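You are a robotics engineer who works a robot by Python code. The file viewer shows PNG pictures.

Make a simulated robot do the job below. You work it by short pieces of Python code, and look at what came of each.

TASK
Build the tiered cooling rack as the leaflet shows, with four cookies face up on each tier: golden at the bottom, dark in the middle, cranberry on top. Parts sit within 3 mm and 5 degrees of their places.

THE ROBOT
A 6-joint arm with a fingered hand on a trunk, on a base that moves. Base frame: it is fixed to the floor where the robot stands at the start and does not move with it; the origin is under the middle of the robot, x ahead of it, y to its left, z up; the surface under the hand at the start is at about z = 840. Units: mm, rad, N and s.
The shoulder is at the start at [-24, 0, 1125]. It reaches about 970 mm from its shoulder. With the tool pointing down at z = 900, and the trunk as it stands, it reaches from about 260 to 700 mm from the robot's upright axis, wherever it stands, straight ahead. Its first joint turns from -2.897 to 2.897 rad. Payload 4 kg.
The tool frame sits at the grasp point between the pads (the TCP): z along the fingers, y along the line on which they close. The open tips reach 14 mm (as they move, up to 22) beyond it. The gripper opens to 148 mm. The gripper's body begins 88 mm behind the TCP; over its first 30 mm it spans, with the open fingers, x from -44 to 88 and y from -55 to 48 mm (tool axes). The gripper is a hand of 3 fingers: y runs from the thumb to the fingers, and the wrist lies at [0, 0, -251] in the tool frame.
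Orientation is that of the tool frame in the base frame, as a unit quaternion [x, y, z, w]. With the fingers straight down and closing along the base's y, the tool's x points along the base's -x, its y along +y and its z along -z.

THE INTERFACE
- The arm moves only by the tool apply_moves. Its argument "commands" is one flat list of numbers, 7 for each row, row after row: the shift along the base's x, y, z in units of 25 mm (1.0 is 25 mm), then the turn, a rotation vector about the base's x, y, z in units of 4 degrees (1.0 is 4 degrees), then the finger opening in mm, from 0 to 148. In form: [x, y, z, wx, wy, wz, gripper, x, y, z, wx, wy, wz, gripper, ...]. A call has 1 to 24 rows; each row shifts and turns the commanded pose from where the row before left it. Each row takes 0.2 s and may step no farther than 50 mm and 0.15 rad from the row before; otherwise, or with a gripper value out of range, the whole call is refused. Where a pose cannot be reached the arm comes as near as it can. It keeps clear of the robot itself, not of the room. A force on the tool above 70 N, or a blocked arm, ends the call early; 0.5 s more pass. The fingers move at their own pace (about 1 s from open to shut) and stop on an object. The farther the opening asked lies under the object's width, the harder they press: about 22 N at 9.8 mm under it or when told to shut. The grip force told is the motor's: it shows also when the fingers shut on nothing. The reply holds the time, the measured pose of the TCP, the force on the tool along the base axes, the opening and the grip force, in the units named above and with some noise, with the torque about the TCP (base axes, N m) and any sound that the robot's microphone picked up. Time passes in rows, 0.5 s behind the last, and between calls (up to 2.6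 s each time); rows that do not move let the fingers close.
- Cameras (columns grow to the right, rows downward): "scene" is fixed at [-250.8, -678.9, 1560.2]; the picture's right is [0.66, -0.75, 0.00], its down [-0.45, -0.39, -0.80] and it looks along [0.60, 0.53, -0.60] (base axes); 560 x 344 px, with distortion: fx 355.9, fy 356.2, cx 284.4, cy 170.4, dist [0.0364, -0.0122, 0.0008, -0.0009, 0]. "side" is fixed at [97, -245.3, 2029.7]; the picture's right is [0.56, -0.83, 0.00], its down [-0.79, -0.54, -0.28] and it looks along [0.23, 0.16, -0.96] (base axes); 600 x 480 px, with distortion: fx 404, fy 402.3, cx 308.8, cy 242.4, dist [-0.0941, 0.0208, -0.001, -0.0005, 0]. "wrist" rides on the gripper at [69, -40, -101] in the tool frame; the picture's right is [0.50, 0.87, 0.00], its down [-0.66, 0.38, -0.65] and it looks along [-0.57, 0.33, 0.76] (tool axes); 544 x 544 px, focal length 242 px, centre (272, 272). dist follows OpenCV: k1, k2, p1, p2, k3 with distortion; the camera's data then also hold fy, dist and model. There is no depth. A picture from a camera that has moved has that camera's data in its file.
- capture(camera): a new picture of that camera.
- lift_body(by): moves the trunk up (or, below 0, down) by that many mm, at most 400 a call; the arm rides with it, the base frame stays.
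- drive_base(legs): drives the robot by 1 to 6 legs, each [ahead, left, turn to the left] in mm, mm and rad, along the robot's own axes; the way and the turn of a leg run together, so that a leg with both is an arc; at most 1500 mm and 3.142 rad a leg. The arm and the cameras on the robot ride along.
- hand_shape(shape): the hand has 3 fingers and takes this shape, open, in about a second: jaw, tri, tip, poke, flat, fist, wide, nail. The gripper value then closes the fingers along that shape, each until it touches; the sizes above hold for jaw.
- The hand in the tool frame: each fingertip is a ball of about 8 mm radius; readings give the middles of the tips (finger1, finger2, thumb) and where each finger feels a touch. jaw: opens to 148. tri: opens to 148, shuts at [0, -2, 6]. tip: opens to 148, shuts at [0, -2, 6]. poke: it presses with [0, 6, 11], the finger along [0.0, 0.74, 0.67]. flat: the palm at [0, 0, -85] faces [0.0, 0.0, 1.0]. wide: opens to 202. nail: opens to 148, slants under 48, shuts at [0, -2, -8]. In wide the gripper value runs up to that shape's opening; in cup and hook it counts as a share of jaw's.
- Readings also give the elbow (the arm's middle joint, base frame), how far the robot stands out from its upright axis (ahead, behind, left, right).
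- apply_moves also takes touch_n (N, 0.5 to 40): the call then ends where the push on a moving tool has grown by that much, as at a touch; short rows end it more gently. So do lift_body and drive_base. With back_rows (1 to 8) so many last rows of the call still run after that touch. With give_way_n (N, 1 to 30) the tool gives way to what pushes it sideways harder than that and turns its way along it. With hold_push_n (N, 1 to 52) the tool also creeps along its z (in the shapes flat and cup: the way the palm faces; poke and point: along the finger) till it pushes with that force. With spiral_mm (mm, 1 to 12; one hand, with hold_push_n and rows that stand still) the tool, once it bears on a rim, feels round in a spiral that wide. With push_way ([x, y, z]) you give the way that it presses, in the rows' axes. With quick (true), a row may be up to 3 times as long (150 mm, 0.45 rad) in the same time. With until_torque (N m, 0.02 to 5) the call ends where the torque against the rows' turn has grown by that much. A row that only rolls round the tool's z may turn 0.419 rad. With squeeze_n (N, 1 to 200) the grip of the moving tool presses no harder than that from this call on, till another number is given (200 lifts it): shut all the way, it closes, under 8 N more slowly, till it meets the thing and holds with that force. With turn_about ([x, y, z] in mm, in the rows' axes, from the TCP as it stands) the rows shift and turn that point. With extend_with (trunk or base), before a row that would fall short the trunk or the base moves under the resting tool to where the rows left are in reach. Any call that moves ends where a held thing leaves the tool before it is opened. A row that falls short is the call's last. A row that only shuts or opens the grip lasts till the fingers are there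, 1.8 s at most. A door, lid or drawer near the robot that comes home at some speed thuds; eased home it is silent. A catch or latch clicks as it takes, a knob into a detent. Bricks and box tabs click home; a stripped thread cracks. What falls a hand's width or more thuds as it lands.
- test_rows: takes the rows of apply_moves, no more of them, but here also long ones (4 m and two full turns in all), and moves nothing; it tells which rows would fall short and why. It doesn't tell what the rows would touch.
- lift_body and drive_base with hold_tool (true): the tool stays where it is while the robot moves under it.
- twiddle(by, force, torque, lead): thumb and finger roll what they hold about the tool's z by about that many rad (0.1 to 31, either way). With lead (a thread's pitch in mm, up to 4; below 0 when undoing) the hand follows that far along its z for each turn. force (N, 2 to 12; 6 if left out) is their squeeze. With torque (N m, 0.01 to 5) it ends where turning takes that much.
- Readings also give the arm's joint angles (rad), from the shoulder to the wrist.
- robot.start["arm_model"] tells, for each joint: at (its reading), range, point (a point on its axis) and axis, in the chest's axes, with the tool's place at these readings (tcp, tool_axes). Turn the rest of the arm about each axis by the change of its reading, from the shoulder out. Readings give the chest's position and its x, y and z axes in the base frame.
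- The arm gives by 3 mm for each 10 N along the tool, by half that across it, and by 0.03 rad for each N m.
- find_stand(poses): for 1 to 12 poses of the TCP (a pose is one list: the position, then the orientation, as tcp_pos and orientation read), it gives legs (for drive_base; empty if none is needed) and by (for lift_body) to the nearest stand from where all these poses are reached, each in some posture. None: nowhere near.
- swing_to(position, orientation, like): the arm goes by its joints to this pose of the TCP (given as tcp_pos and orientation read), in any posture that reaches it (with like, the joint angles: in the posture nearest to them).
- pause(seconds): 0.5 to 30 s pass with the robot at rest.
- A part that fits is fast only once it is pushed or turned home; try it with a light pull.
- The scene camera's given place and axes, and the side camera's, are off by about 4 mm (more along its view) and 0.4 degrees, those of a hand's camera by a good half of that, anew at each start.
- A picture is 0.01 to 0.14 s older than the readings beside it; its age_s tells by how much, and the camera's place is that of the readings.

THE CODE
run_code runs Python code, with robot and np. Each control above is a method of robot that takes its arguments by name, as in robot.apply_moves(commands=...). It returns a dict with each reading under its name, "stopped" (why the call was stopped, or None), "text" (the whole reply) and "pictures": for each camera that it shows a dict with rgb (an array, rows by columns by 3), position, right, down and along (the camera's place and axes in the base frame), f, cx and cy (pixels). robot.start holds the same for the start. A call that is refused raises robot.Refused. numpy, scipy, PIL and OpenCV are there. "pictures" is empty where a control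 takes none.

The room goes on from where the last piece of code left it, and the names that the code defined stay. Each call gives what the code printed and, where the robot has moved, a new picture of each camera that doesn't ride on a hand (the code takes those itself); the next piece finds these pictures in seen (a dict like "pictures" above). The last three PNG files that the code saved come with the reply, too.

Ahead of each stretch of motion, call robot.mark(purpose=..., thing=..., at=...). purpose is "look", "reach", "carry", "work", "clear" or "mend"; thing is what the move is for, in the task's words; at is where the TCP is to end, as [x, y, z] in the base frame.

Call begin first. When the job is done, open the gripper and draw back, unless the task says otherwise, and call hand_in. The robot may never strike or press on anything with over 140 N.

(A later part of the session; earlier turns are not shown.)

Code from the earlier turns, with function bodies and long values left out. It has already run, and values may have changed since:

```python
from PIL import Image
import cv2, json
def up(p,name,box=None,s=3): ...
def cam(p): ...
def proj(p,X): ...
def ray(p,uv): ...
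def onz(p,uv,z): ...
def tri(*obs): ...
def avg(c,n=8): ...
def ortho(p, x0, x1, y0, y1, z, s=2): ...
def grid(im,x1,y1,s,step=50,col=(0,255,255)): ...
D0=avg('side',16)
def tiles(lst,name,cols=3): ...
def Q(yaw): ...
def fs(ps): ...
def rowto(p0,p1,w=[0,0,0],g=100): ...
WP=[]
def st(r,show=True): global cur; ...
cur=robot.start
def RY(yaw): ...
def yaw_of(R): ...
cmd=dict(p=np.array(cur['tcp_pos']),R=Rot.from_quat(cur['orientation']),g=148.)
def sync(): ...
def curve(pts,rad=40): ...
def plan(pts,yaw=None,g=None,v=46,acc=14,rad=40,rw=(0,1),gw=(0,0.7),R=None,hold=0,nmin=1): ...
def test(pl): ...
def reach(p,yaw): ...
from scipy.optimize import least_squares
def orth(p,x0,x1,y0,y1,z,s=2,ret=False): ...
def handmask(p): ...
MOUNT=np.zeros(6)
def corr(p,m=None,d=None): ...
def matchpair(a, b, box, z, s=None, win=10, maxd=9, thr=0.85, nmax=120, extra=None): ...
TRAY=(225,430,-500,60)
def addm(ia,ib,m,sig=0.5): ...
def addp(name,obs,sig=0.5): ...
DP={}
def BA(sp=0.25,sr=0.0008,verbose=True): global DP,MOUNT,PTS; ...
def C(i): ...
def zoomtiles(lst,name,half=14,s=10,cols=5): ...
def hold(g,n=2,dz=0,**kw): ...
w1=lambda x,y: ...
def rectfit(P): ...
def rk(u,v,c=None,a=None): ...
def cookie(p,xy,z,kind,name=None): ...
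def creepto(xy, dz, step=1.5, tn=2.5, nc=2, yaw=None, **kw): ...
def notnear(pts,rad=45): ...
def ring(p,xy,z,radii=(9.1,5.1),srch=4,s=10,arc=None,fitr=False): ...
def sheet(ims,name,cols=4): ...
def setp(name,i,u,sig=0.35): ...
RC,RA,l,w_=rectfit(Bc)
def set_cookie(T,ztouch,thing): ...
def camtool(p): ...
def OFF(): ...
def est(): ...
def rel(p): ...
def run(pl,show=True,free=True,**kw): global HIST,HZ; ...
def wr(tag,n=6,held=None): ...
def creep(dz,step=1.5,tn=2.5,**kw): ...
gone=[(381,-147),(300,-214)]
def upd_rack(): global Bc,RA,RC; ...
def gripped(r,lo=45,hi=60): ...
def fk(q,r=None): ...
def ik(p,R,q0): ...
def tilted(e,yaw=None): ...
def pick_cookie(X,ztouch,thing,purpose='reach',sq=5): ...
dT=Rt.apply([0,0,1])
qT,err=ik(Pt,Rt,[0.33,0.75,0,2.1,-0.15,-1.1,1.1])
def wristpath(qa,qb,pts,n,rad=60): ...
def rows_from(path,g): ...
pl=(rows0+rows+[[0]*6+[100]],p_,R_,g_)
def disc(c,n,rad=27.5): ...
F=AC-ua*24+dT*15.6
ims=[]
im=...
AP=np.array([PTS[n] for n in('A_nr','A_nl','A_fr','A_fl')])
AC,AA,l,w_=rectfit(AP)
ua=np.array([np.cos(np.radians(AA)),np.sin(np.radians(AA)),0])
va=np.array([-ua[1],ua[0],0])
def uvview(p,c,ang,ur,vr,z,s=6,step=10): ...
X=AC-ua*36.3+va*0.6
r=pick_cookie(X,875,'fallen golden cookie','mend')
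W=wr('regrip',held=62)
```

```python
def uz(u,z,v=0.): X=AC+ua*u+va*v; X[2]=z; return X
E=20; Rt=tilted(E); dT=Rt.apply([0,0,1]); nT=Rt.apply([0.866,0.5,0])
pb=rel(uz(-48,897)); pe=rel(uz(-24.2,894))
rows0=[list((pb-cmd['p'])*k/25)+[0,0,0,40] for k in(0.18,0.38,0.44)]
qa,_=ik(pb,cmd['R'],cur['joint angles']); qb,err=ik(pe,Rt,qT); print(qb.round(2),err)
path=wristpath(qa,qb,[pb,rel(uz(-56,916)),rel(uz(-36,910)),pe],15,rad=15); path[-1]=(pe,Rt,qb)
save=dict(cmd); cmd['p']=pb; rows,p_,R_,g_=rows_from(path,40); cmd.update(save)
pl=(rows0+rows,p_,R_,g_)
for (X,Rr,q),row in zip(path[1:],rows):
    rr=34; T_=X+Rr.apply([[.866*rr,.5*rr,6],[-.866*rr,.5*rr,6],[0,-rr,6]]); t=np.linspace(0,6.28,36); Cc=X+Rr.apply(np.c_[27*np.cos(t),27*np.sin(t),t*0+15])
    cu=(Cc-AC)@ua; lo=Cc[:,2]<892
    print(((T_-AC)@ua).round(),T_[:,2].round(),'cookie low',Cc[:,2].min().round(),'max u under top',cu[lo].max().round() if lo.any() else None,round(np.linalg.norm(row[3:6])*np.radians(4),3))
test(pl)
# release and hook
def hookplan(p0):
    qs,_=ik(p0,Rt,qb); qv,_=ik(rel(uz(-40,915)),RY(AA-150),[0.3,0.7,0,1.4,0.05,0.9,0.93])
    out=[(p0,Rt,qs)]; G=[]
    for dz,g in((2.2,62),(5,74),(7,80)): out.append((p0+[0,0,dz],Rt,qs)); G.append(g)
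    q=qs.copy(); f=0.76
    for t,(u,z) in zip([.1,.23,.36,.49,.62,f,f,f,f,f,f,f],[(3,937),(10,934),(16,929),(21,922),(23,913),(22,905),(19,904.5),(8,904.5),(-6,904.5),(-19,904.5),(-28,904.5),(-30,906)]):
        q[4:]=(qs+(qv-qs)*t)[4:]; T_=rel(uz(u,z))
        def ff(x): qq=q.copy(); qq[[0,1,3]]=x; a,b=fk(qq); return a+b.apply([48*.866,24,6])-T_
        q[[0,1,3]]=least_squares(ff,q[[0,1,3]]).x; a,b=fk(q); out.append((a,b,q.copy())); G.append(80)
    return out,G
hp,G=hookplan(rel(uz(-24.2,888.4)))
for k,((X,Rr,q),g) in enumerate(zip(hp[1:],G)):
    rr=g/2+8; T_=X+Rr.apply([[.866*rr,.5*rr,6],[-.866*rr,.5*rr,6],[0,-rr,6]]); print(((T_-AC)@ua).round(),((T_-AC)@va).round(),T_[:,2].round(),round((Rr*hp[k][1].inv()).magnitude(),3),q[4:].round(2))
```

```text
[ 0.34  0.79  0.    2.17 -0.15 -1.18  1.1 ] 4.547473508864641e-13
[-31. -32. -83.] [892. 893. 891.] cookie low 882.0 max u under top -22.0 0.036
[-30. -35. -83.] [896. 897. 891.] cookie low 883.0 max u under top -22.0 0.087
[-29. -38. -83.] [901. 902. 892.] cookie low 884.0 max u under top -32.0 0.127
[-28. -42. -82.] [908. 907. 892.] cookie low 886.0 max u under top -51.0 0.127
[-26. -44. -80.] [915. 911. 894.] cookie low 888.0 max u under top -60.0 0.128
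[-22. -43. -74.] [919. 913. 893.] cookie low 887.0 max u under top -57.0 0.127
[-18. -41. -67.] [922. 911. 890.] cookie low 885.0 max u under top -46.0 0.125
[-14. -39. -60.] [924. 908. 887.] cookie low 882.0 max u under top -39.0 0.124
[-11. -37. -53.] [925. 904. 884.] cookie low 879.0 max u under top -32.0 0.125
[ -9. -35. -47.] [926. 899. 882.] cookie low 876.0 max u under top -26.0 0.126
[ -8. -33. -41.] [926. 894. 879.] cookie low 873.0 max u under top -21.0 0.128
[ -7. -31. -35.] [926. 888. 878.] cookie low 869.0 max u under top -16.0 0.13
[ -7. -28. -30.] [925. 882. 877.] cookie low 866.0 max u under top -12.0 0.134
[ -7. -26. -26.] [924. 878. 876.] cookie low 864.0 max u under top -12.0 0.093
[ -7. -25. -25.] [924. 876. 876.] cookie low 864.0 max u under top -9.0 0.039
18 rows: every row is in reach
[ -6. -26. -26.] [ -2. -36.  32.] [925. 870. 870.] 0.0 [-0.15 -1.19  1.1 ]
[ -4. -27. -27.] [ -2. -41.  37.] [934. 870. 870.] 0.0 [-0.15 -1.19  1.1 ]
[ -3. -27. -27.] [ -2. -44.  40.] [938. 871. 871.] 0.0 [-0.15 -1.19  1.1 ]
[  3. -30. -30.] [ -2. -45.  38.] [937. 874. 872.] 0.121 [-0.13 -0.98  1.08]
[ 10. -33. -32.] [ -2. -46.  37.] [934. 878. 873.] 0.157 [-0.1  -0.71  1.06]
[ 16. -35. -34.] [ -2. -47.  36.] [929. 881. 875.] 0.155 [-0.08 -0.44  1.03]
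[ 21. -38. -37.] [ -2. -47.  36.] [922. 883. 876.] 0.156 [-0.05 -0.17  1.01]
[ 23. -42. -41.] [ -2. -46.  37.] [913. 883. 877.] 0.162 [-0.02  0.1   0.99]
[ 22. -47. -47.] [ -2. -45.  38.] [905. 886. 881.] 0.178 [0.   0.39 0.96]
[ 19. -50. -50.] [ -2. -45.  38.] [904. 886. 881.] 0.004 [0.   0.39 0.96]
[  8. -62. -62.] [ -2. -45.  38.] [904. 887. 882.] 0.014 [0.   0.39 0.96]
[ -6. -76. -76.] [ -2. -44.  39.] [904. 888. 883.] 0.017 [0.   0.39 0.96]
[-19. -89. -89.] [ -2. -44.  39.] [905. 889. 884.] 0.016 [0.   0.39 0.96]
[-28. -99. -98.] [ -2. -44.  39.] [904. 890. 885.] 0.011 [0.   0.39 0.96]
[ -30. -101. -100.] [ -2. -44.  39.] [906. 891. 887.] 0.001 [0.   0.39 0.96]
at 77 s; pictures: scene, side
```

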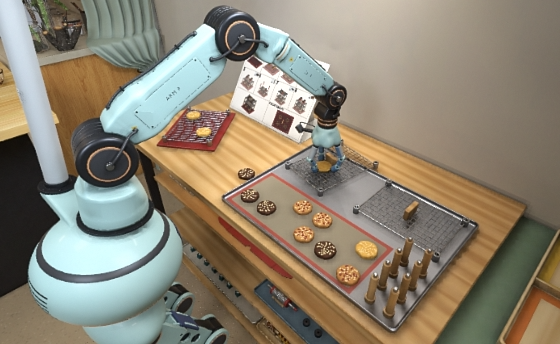

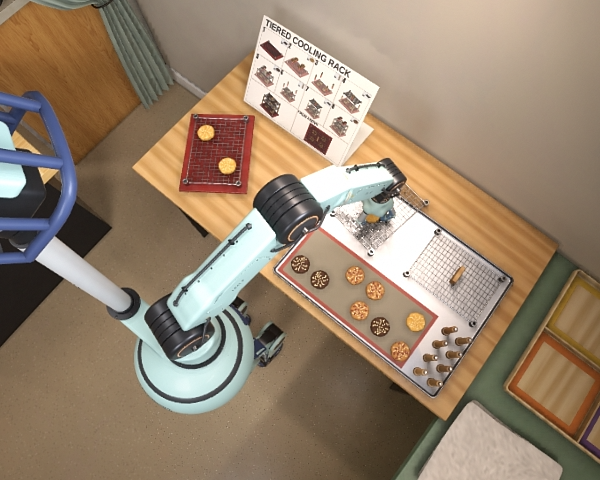

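```python
def hookplan(p0):
    qs,_=ik(p0,Rt,qb); qv,_=ik(rel(uz(-40,915)),RY(AA-150),[0.3,0.7,0,1.4,0.05,0.9,0.93])
    out=[(p0,Rt,qs)]; G=[]
    for dz,g in((2.6,64),(6,78)): out.append((p0+[0,0,dz],Rt,qs)); G.append(g)
    q=qs.copy(); f=0.73
    for t,(u,z) in zip([.07,.185,.3,.415,.525,.63,f,f,f,f,f,f,f],[(1,938),(7,936),(13,932),(18,927),(22,920),(23,912),(22,905.5),(18,905),(7,905),(-7,905),(-20,905),(-28,905),(-30,907)]):
        q[4:]=(qs+(qv-qs)*t)[4:]; T_=rel(uz(u,z))
        def ff(x): qq=q.copy(); qq[[0,1,3]]=x; a,b=fk(qq); return a+b.apply([48*.866,24,6])-T_
        q[[0,1,3]]=least_squares(ff,q[[0,1,3]]).x; a,b=fk(q); out.append((a,b,q.copy())); G.append(80)
    return out,G
robot.mark(purpose='mend',thing='fallen golden cookie',at=uz(-24,888.5).tolist())
r=run(pl); assert not r['stopped']
r=creep(-9,step=1.2,tn=1.8); print(r.get('touch'),r['joint angles'])
hp,G=hookplan(cmd['p'].copy()); plh=rows_from(hp,G); print(np.round([np.linalg.norm(r_[3:6])*np.radians(4) for r_ in plh[0]],3)); test(plh)
W=wr('foot down 2',held=62); up(W,'w.png',s=1.5); up(avg('scene',4),'b.png',(290,125,370,195),12)
```

```text
t 80.7 p [573.6, -162.7, 893.7] ypr [-134.2    54.49   53.97] F [0.3, -0.5, -0.6] T [0.01, -0.02, -0.01] w 51.6 g 5.3 stop None
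   reading-est [ 0.7  0.9 -0.1]
   ['touch: [[24.1, 13.3, 6.2], [-23.7, 13.6, 5.6], [1.6, -27.2, 6.0]]']
t 82.7 p [573.8, -162.9, 889.9] ypr [-134.05   54.29   53.96] F [-0.1, -0.4, 0.5] T [-0.01, 0.0, 0.05] w 51.8 g 4.9 stop stopped in row 7: the force on the tool changed by as much as was asked; the commanded pose now lies on the row's line, as far along as the tool got
[[24.2, 13.8, 5.6], [-23.1, 12.5, 6.3], [1.4, -27.4, 6.3]] [0.335, 0.806, 0.0, 2.168, -0.15, -1.183, 1.096]
[0.    0.    0.085 0.141 0.137 0.136 0.133 0.133 0.128 0.005 0.013 0.017
 0.015 0.009 0.   ]
15 rows: every row is in reach
at 83 s; pictures: scene, side, w.png, b.png
```

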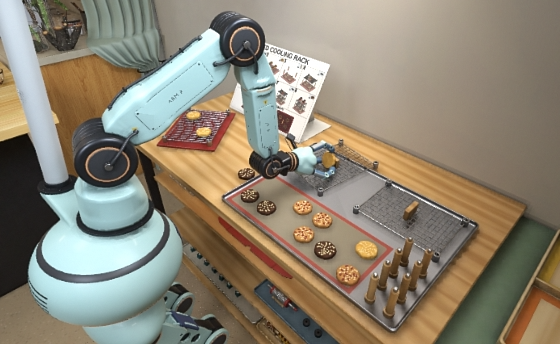

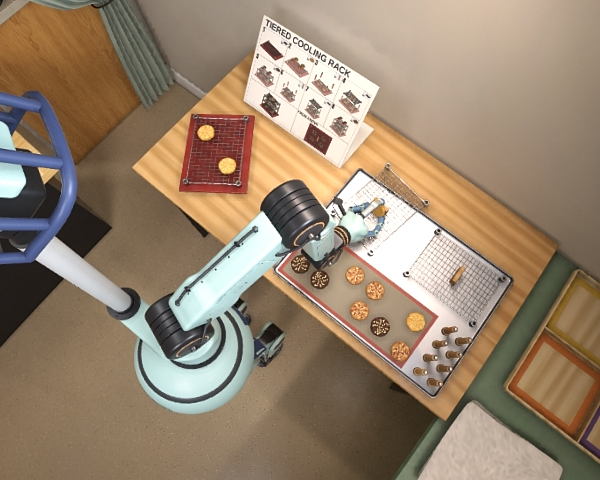

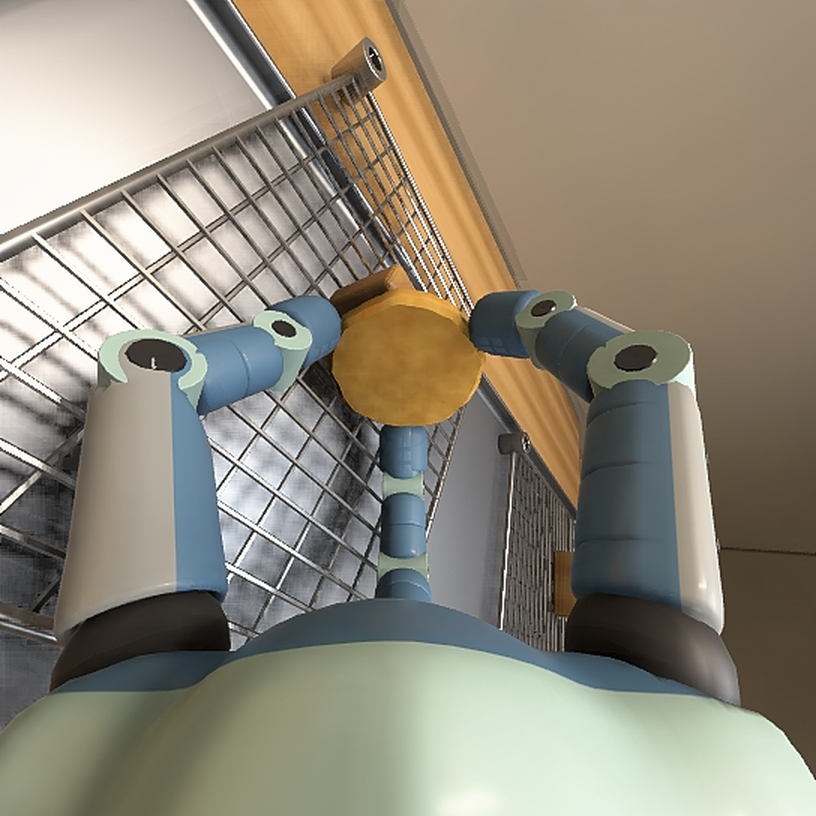

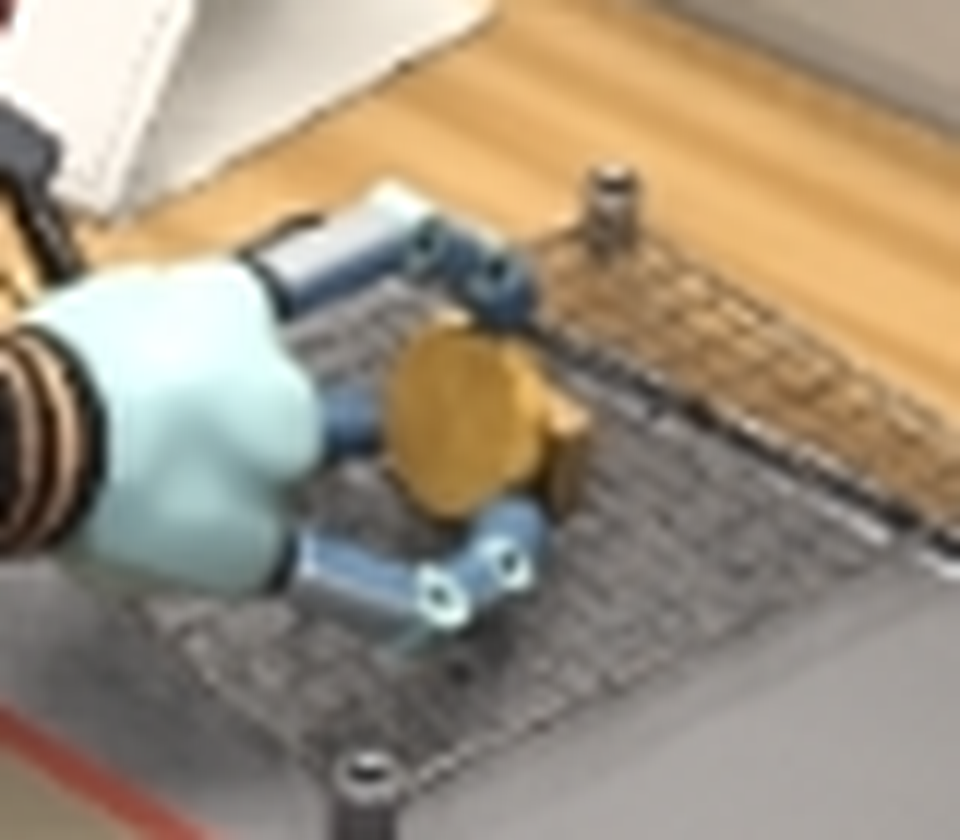

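```python
robot.mark(purpose='mend',thing='fallen golden cookie',at=plh[1].tolist())
r=run(plh); print(r['joint angles'],r['fingertips'])
W=wr('after hook'); up(W,'w.png',s=2); up(avg('scene',4),'b.png',(280,125,360,195),12)
```

```text
t 86.1 p [521.9, -152.0, 897.5] ypr [-162.3    12.17   11.13] F [-0.1, -0.2, -0.3] T [0.02, 0.04, 0.0] w 79.0 g 0.1 stop None
   reading-est [ 1.  -1.  -1.1]
[0.29, 0.525, 0.0, 1.88, 0.005, 0.325, 0.958] [[40.9, 24.7, 5.8], [-40.8, 23.4, 5.9], [0.2, -47.0, 5.8]]
at 86 s; pictures: scene, side, w.png, b.png
```

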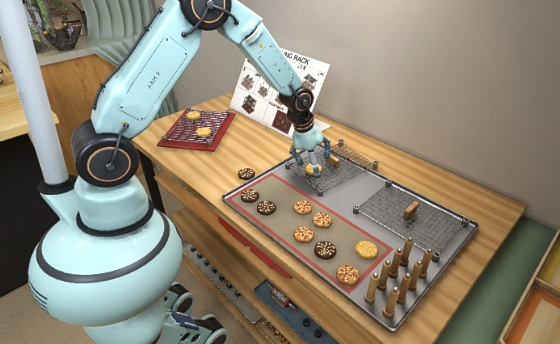

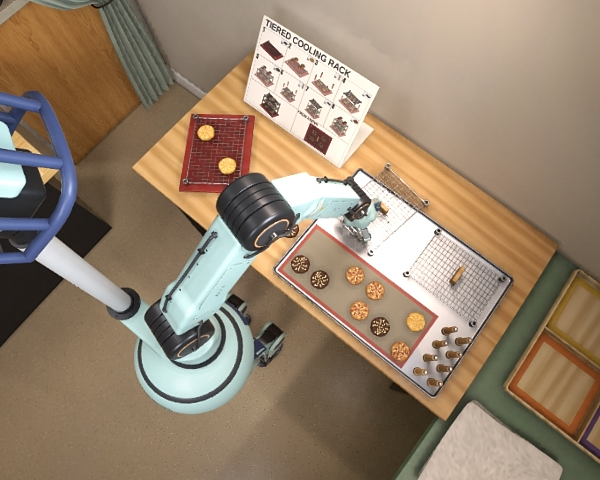

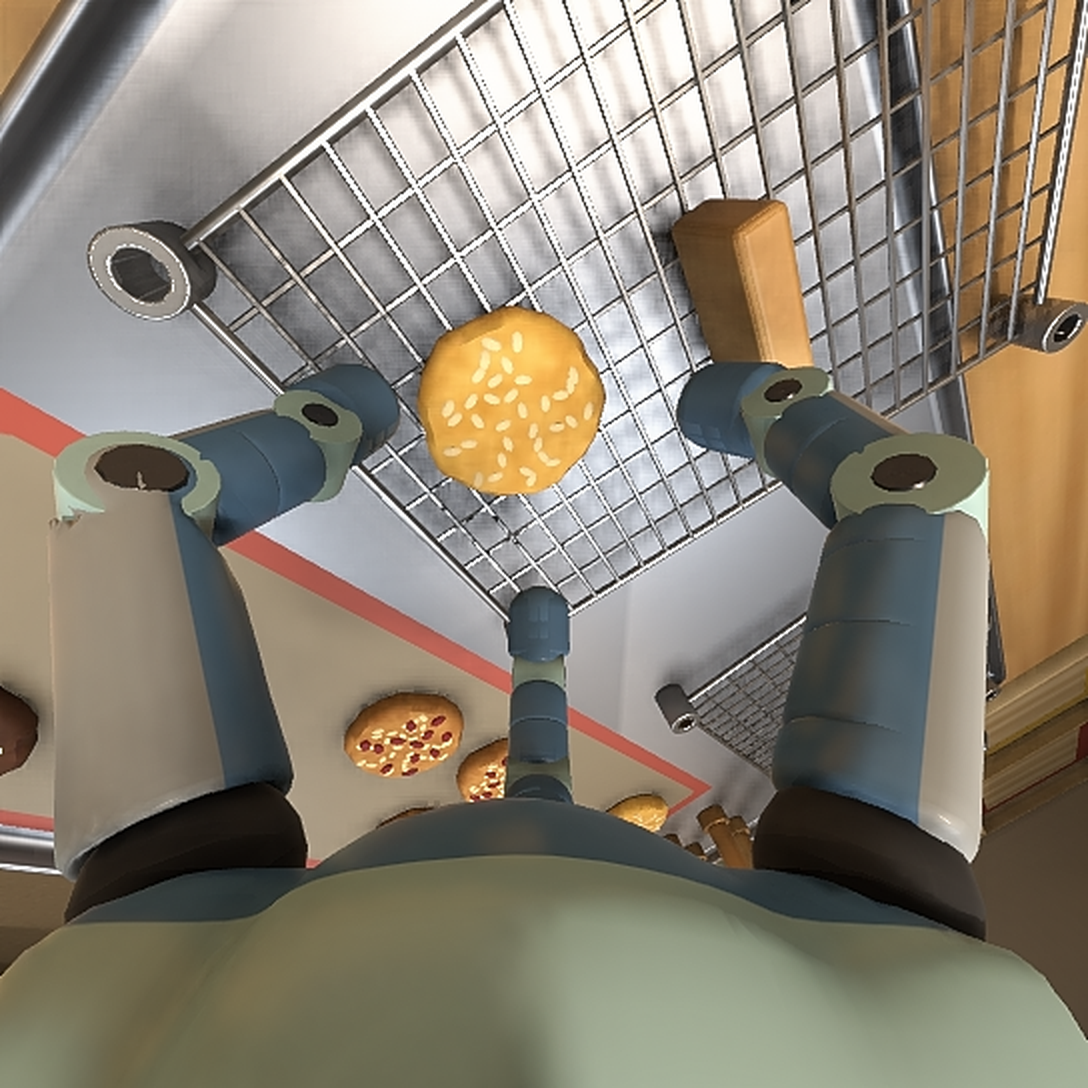

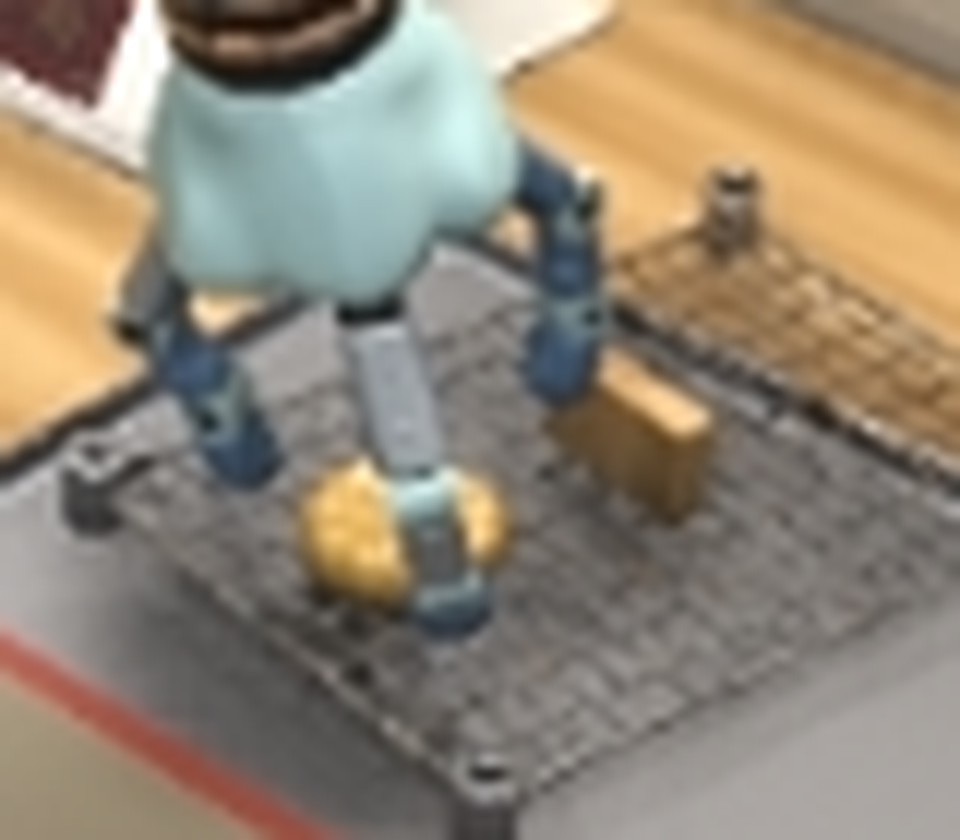

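```python
for n in('A_nl','A_fr'):
    X,u,rr,im=ring(C(-1),PTS[n],PTS[n][2],radii=(9.05,5.0),srch=5); print(n,(X-PTS[n]).round(1))
X,d,im=cookie(C(-1),uz(-68,0)[:2],864.5,'g','a.png'); print(X,d,(np.r_[X,0]-AC)@ua,(np.r_[X,0]-AC)@va)
assert 54<d<61
robot.mark(purpose='mend',thing='fallen golden cookie',at=[X[0],X[1],874.5])
run(plan([rel([X[0],X[1],898])],yaw=AA-150,g=70,hold=1))
W=wr('over flipped'); X,d,im=cookie(C(-1),X,864.5,'g','a.png'); print(X,d)
r=pick_cookie(X,874.5,'fallen golden cookie','mend'); assert gripped(r)
up(avg('wrist',3),'w.png',s=1.5)
```

```text
A_nl [ 0.2 -0.4  0. ]
A_fr [-0.  -2.2  0. ]
[ 532.00675706 -143.36746171] 57.12611076055999 -68.72106039364301 9.878270142330456
t 87.1 p [533.2, -143.5, 896.4] ypr [-1.6379e+02 -8.0000e-02 -2.4000e-01] F [-0.4, 0.3, 0.3] T [-0.02, -0.03, -0.02] w 68.9 g 0.0 stop None
   reading-est [ 1.1 -0.1 -1.1]
[ 532.21181148 -143.15286706] 57.09371399901115
t 89.8 p [533.0, -144.1, 874.2] ypr [-1.6368e+02  1.3000e-01 -1.0000e-01] F [0.0, 0.8, 1.3] T [-0.03, -0.07, 0.0] w 69.6 g 0.1 stop stopped in row 6: the force on the tool changed by as much as was asked; the commanded pose now lies on the row's line, as far along as the tool got
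t 90.8 p [533.0, -144.4, 873.7] ypr [-1.6368e+02  3.0000e-02 -2.3000e-01] F [0.0, 0.2, 0.5] T [0.02, -0.01, 0.04] w 52.7 g 5.0 stop None
   ['touch: [[24.6, 14.0, 5.7], [-23.6, 13.7, 6.1], [0.1, -26.9, 7.0]]']
   tips [[30.0, 18.3, 5.9], [-29.2, 16.4, 5.1], [0.2, -32.8, 5.6]]
at 91 s; pictures: scene, side, a.png, w.png
```

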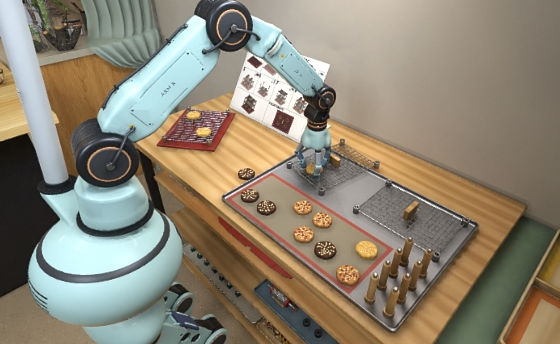

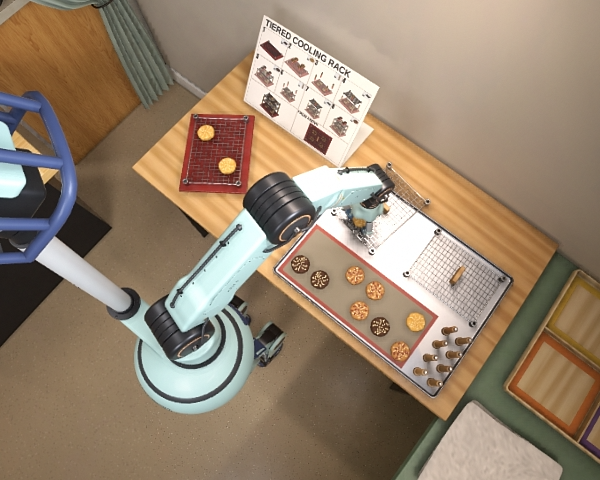

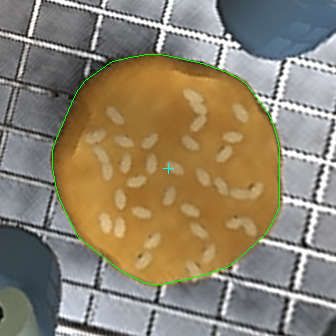

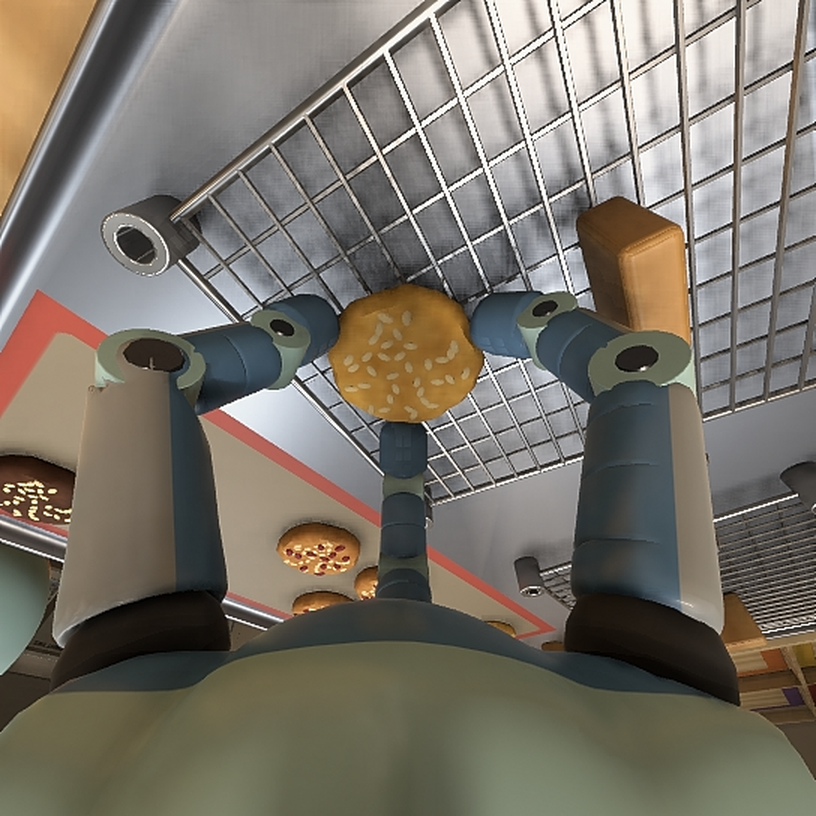

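```python
def tz(r): return np.array([t[2] if t is not None else 99 for t in (r.get('touch') or [None]*3)])
def carry_cookie(T,zc,zh,yaw,thing,via=None,rw=(0.05,0.9)):
    robot.mark(purpose='carry',thing=thing,at=[float(T[0]),float(T[1]),zh-15])
    z0=tz(cur); r=run(plan([cmd['p']+[0,0,12]],acc=8),show=False); z1=tz(r); print('   touch z',z0,z1,r['width'])
    assert ((z0+z1)/2).max()<7.4 and gripped(r), 'weak grip'
    p=cmd['p']; pts=[[p[0],p[1],via[0][2]-4 if via else zc]]+(via or [])+[rel([T[0],T[1],zc]),rel([T[0],T[1],zh])]
    pl=plan(pts,yaw=yaw,rad=[30]+[150]*len(via or [])+[22],rw=rw,hold=1); test(pl); return run(pl)
T=rk(60,-42); r=carry_cookie(T,910,893,-60,'golden cookie'); assert not r['stopped']
W=wr('over P2',held=62); up(W,'w.png',s=1.5)
X,u,rr,im=ring(C(-1),PTS['B_fr'],PTS['B_fr'][2],radii=(9.05,5.0)); print((X-PTS['B_fr']).round(1)); 
Xc,d,im2=cookie(C(-1),W['tcp'][:2],W['tcp'][2]-10,'g'); off=Xc-W['tcp'][:2]; print(off,d); sheet([im[:336,:336],im2],'a.png',2)
```

```text
touch z [5.7 6.1 7. ] [5.7 7.3 7.1] 53.1
19 rows: every row is in reach
t 95.6 p [543.4, 372.1, 893.4] ypr [-5.985e+01  4.000e-02 -1.600e-01] F [0.2, 0.3, -0.2] T [-0.03, 0.01, -0.03] w 52.0 g 4.8 stop None
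   reading-est [-0.5  0.8  0.3]
   ['touch: [[25.3, 12.8, 5.5], [-23.0, 13.4, 7.0], [1.0, -27.6, 7.5]]']
[ 2.5 -0.7  0. ]
[-0.52767431  1.57783441] 58.73874729527055
at 96 s; pictures: scene, side, w.png, a.png
```

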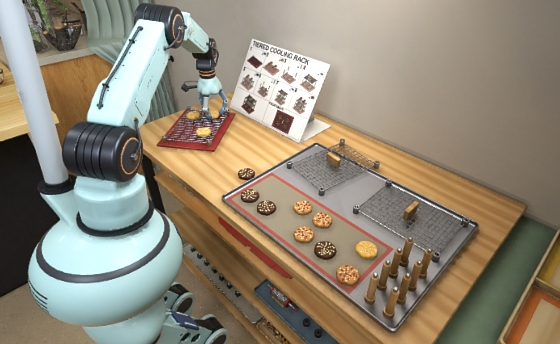

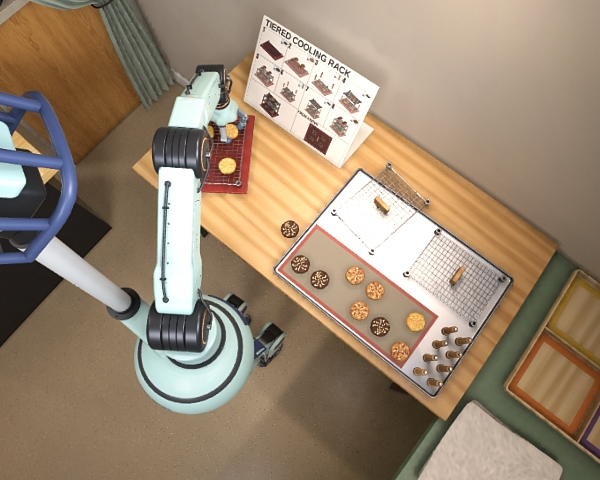

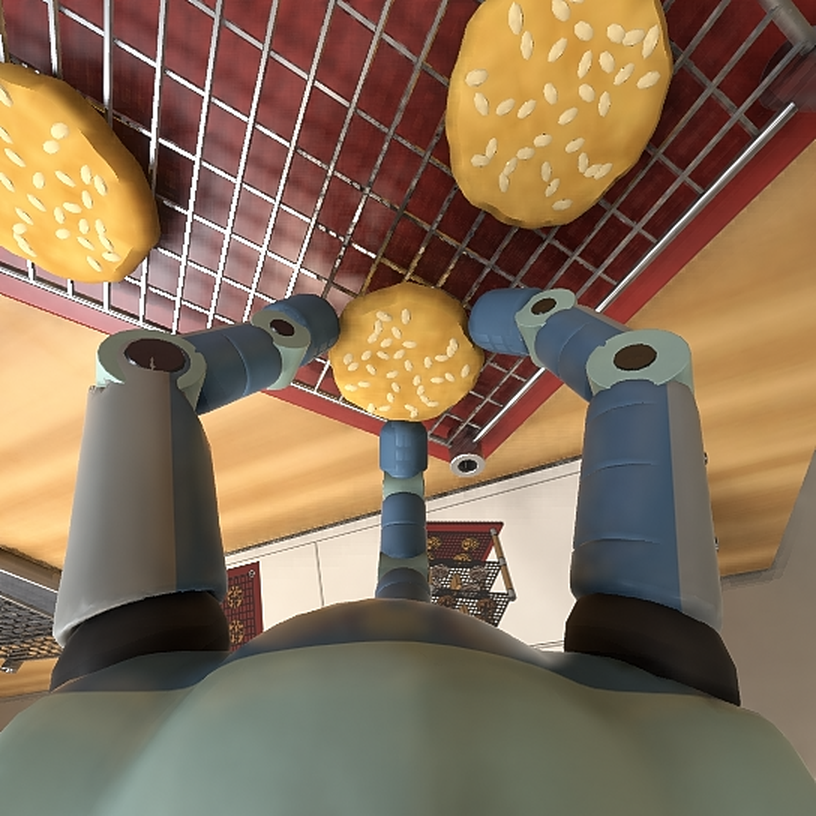

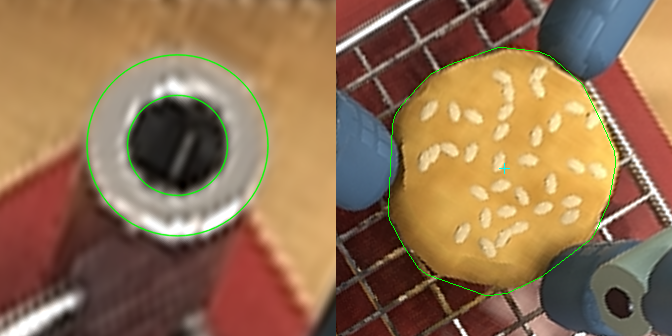

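```python
setp('B_fr',-1,u); BA(sp=0.5,verbose=False); upd_rack(); print(DP[len(WP)-1][:3].round(2),MOUNT[:3].round(2),{n:PTS[n].round(1) for n in PTS if n[0]=='B'})
def rackview(p,z,c=None,a=None,s=4,ur=(-135,135),vr=(-100,100)):
    c=RC if c is None else c; a=RA if a is None else a
    im=uvview(p,c,a,ur,vr,z,s,step=1000)
    px=lambda u,v:(int(round((vr[1]-v)*s)),int(round((ur[1]-u)*s)))
    for u in range(-120,121,12):
        for v in range(-85,86,17): cv2.circle(im,px(u,v),2,(0,255,0),-1)
    for u in(-60,60):
        for v in(-42,42): cv2.circle(im,px(u,v),int(27.5*s),(0,255,255),1)
    return im
sheet([rackview(C(-1),863.5),rackview(C(-1),869.5)],'a.png',2)
def inrack(X,c=None,a=None):
    c=RC if c is None else c; a=np.radians(RA if a is None else a); d=np.array(X[:2])-c[:2]; return np.array([d[0]*np.cos(a)+d[1]*np.sin(a),-d[0]*np.sin(a)+d[1]*np.cos(a)]).round(1)
Xc,d,im2=cookie(C(-1),W['tcp'][:2],W['tcp'][2]-10,'g'); print('held',inrack(Xc))
```

```text
rack [471.1 375.5 873.1] 31.58 240.6 170.8
[-0.45  0.12 -0.56] [1.67 3.56 0.86] {'B_nr': array([413.4, 239.7, 872.6]), 'B_fr': array([618. , 365.8, 873.5]), 'B_fl': array([529. , 511.3, 873.2])}
held [ 59.2 -39.1]
at 96 s; pictures: a.png
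```

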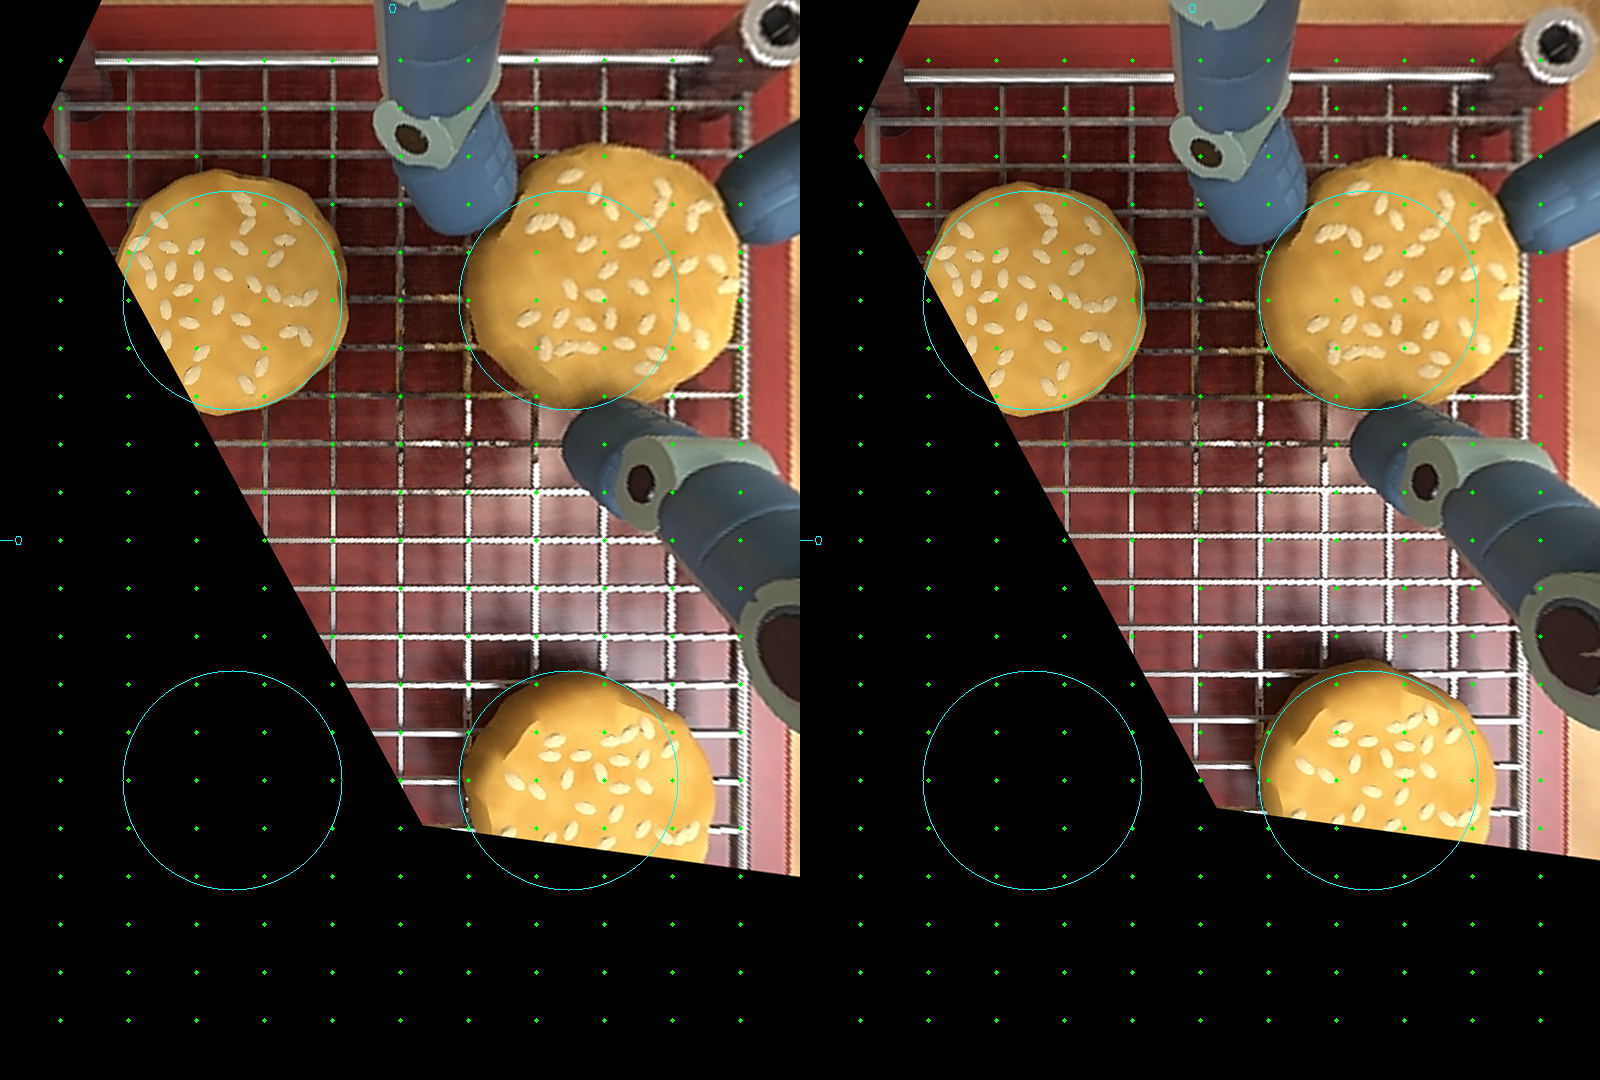

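```python
def set_cookie(T,ztouch,kind,thing):
    # T: where the cookie is to lie; uses the last wrist picture for the held cookie's place
    p=C(-1); W=WP[-1]; Xc,d,im=cookie(p,W['tcp'][:2],W['tcp'][2]-10,kind); dlt=np.array(T)-Xc; print('   shift',dlt.round(1),round(d,1)); assert np.linalg.norm(dlt)<8
    robot.mark(purpose='carry',thing=thing,at=[float(T[0]),float(T[1]),ztouch])
    q=cmd['p']+np.r_[dlt,0]; q[2]=rel([0,0,ztouch+4])[2]
    run(plan([q],acc=7),show=False); r=creep(-9,step=1.3,tn=2); assert r['stopped']
    return r
def release(thing,g=68):
    robot.mark(purpose='clear',thing=thing,at=(est()+[0,0,30]).tolist())
    return run(([[0]*6+[g]],cmd['p'],cmd['R'],float(g)),show=False)
r=set_cookie(rk(60,-42),879.5,'g','golden cookie')
W=wr('at P2',held=62); Image.fromarray(rackview(C(-1),863.5)).save('a.png')
release('golden cookie')
X4=(357,-443); robot.mark(purpose='reach',thing='golden cookie',at=[357,-443,895]); p=cmd['p']
pl=plan([[p[0],p[1],930],[470,0,935],rel([357,-443,925]),rel([357,-443,895])],yaw=-35,g=70,rad=[35,150,28],rw=(0.1,0.9)); test(pl); r=run(pl)
W=wr('over g4'); up(W,'w.png',s=2)
```

```text
shift [ 2.2 -2. ] 58.8
t 97.8 p [547.2, 369.2, 881.1] ypr [-5.984e+01 -2.000e-02 -2.600e-01] F [0.1, 0.1, 0.8] T [0.02, 0.02, -0.01] w 52.1 g 5.0 stop stopped in row 4: the force on the tool changed by as much as was asked; the commanded pose now lies on the row's line, as far along as the tool got
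23 rows: every row is in reach
t 103.7 p [356.6, -443.7, 894.2] ypr [-34.91   0.     0.  ] F [0.9, 1.2, -0.2] T [0.03, 0.01, 0.03] w 69.2 g 0.0 stop None
   reading-est [-0.4 -0.7 -0.4]
at 104 s; pictures: scene, side, a.png, w.png
```

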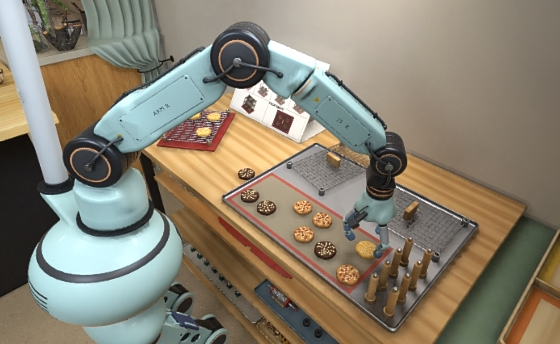

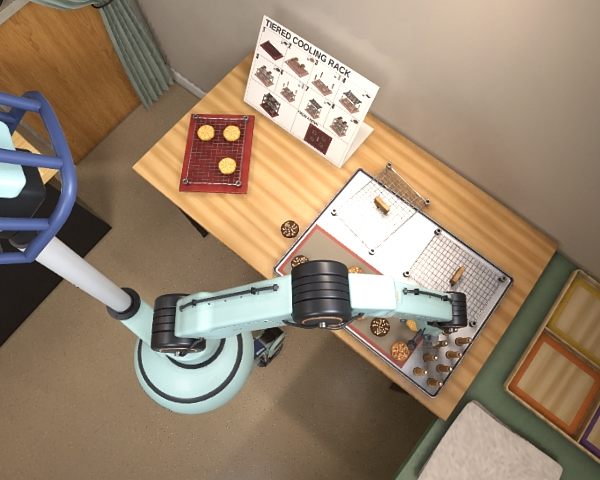

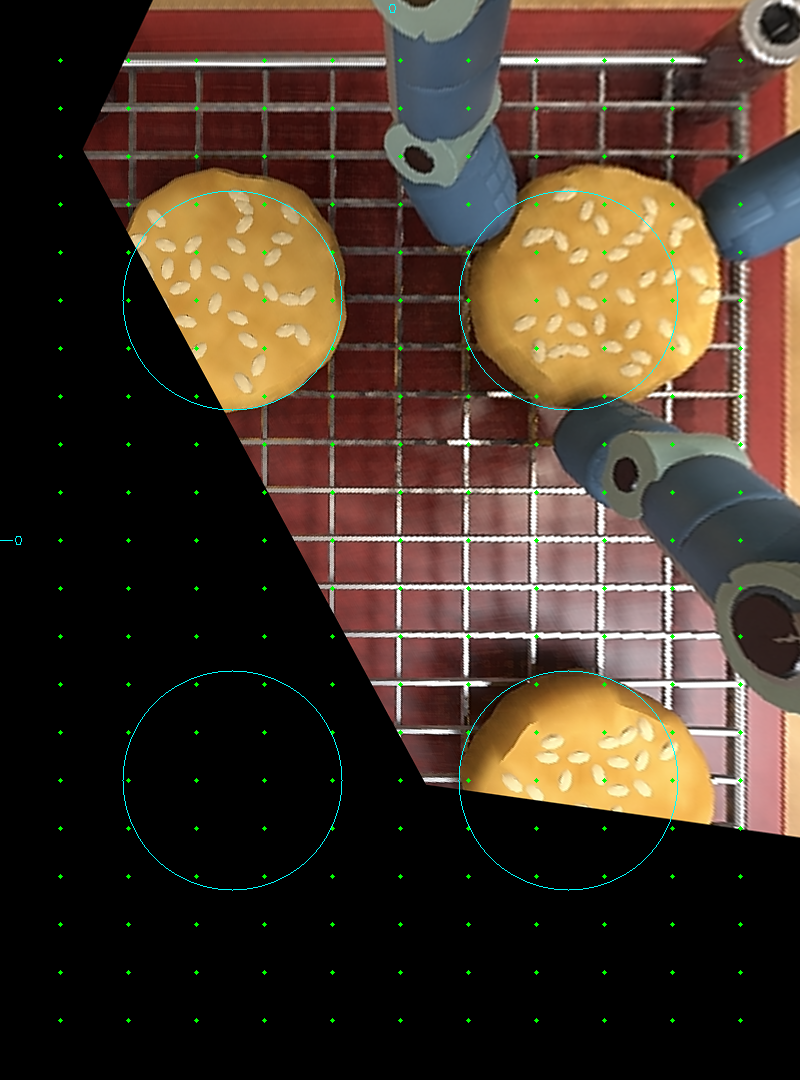

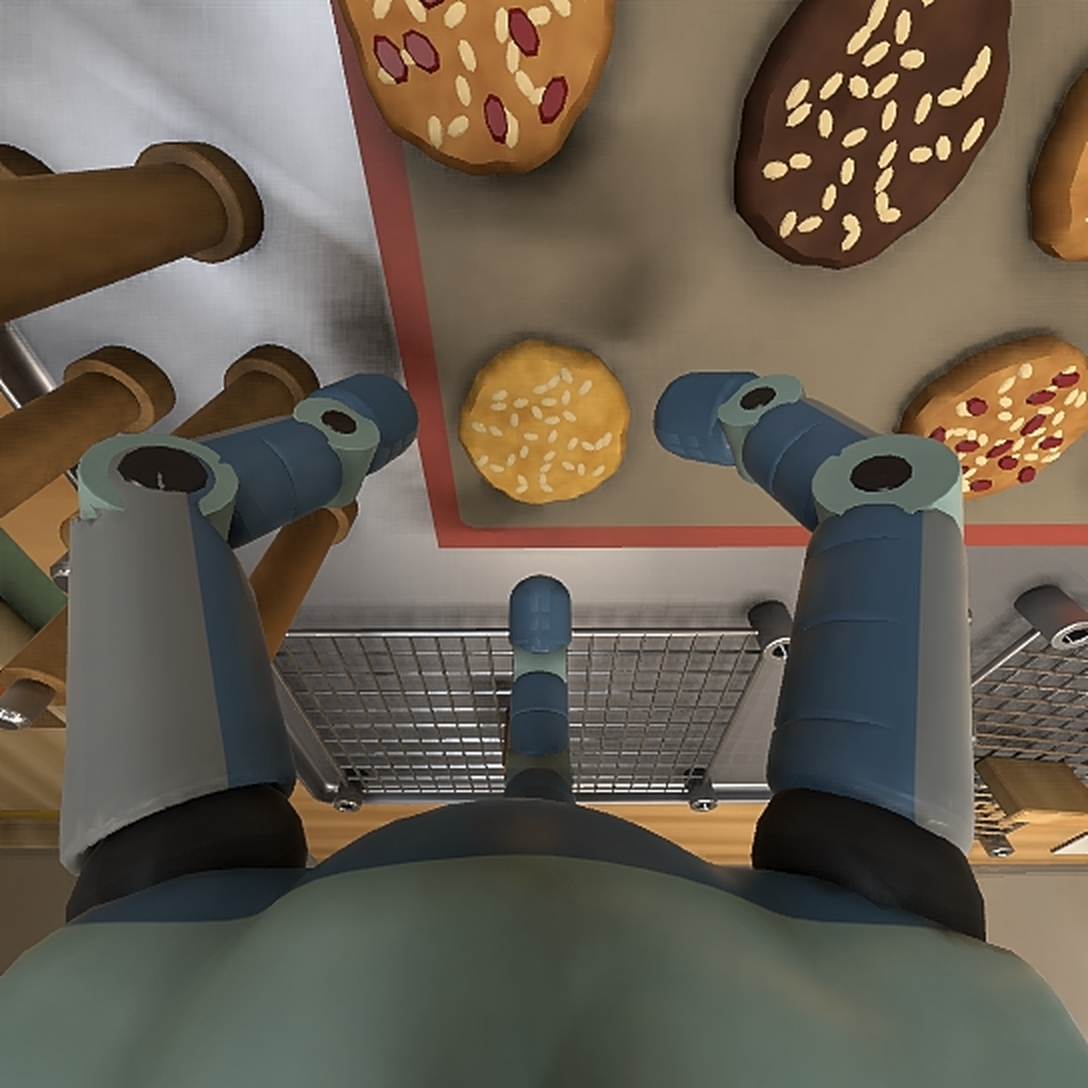

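```python
for n in('A_nr','A_fr'):
    X,u,rr,im=ring(C(-1),PTS[n],PTS[n][2],radii=(9.05,5.0),srch=8); print(n,(X-PTS[n]).round(1))
D=avg('side',8); sheet([orth(q,440,780,-330,-10,865,2) for q in(D0,D)],'b.png',2)
gone+=[(364,-368)]
m=matchpair(WP[10],WP[-1],TRAY,855.5,s=3,win=5,maxd=5,extra=notnear(gone)); addm(10,len(WP)-1,m); print(len(m))
BA(sp=0.5,verbose=False); upd_rack(); print(DP[len(WP)-1][:3].round(2))
X,d,im=cookie(C(-1),est()[:2],850,'g','a.png'); print(X,d); assert np.linalg.norm(X-est()[:2])<5 and 54<d<61
r=pick_cookie(X,859.7,'golden cookie'); assert gripped(r)
```

```text
A_nr [5.6 0.7 0. ]
A_fr [ 7.1 -6.2  0. ]
29
rack [471.1 375.6 873.1] 31.56 240.6 170.8
[ 0.22 -0.02  0.01]
[ 359.30289593 -441.55570791] 58.938574606614644
t 106.3 p [361.1, -442.3, 860.2] ypr [-3.491e+01 -3.000e-02 -1.100e-01] F [-0.8, 0.2, 1.0] T [0.0, -0.01, -0.02] w 69.4 g 0.0 stop stopped in row 6: the force on the tool changed by as much as was asked; the commanded pose now lies on the row's line, as far along as the tool got
t 107.6 p [361.0, -442.4, 860.2] ypr [-34.91   0.07  -0.14] F [-0.8, 0.5, 0.8] T [-0.01, 0.0, 0.03] w 51.0 g 5.0 stop None
   ['touch: [[23.4, 15.1, 6.6], [-23.8, 15.2, 5.8], [-0.6, -27.2, 6.5]]']
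   tips [[29.6, 16.8, 6.3], [-28.6, 16.9, 6.0], [0.3, -32.8, 6.5]]
at 108 s; pictures: scene, side, b.png, a.png
```

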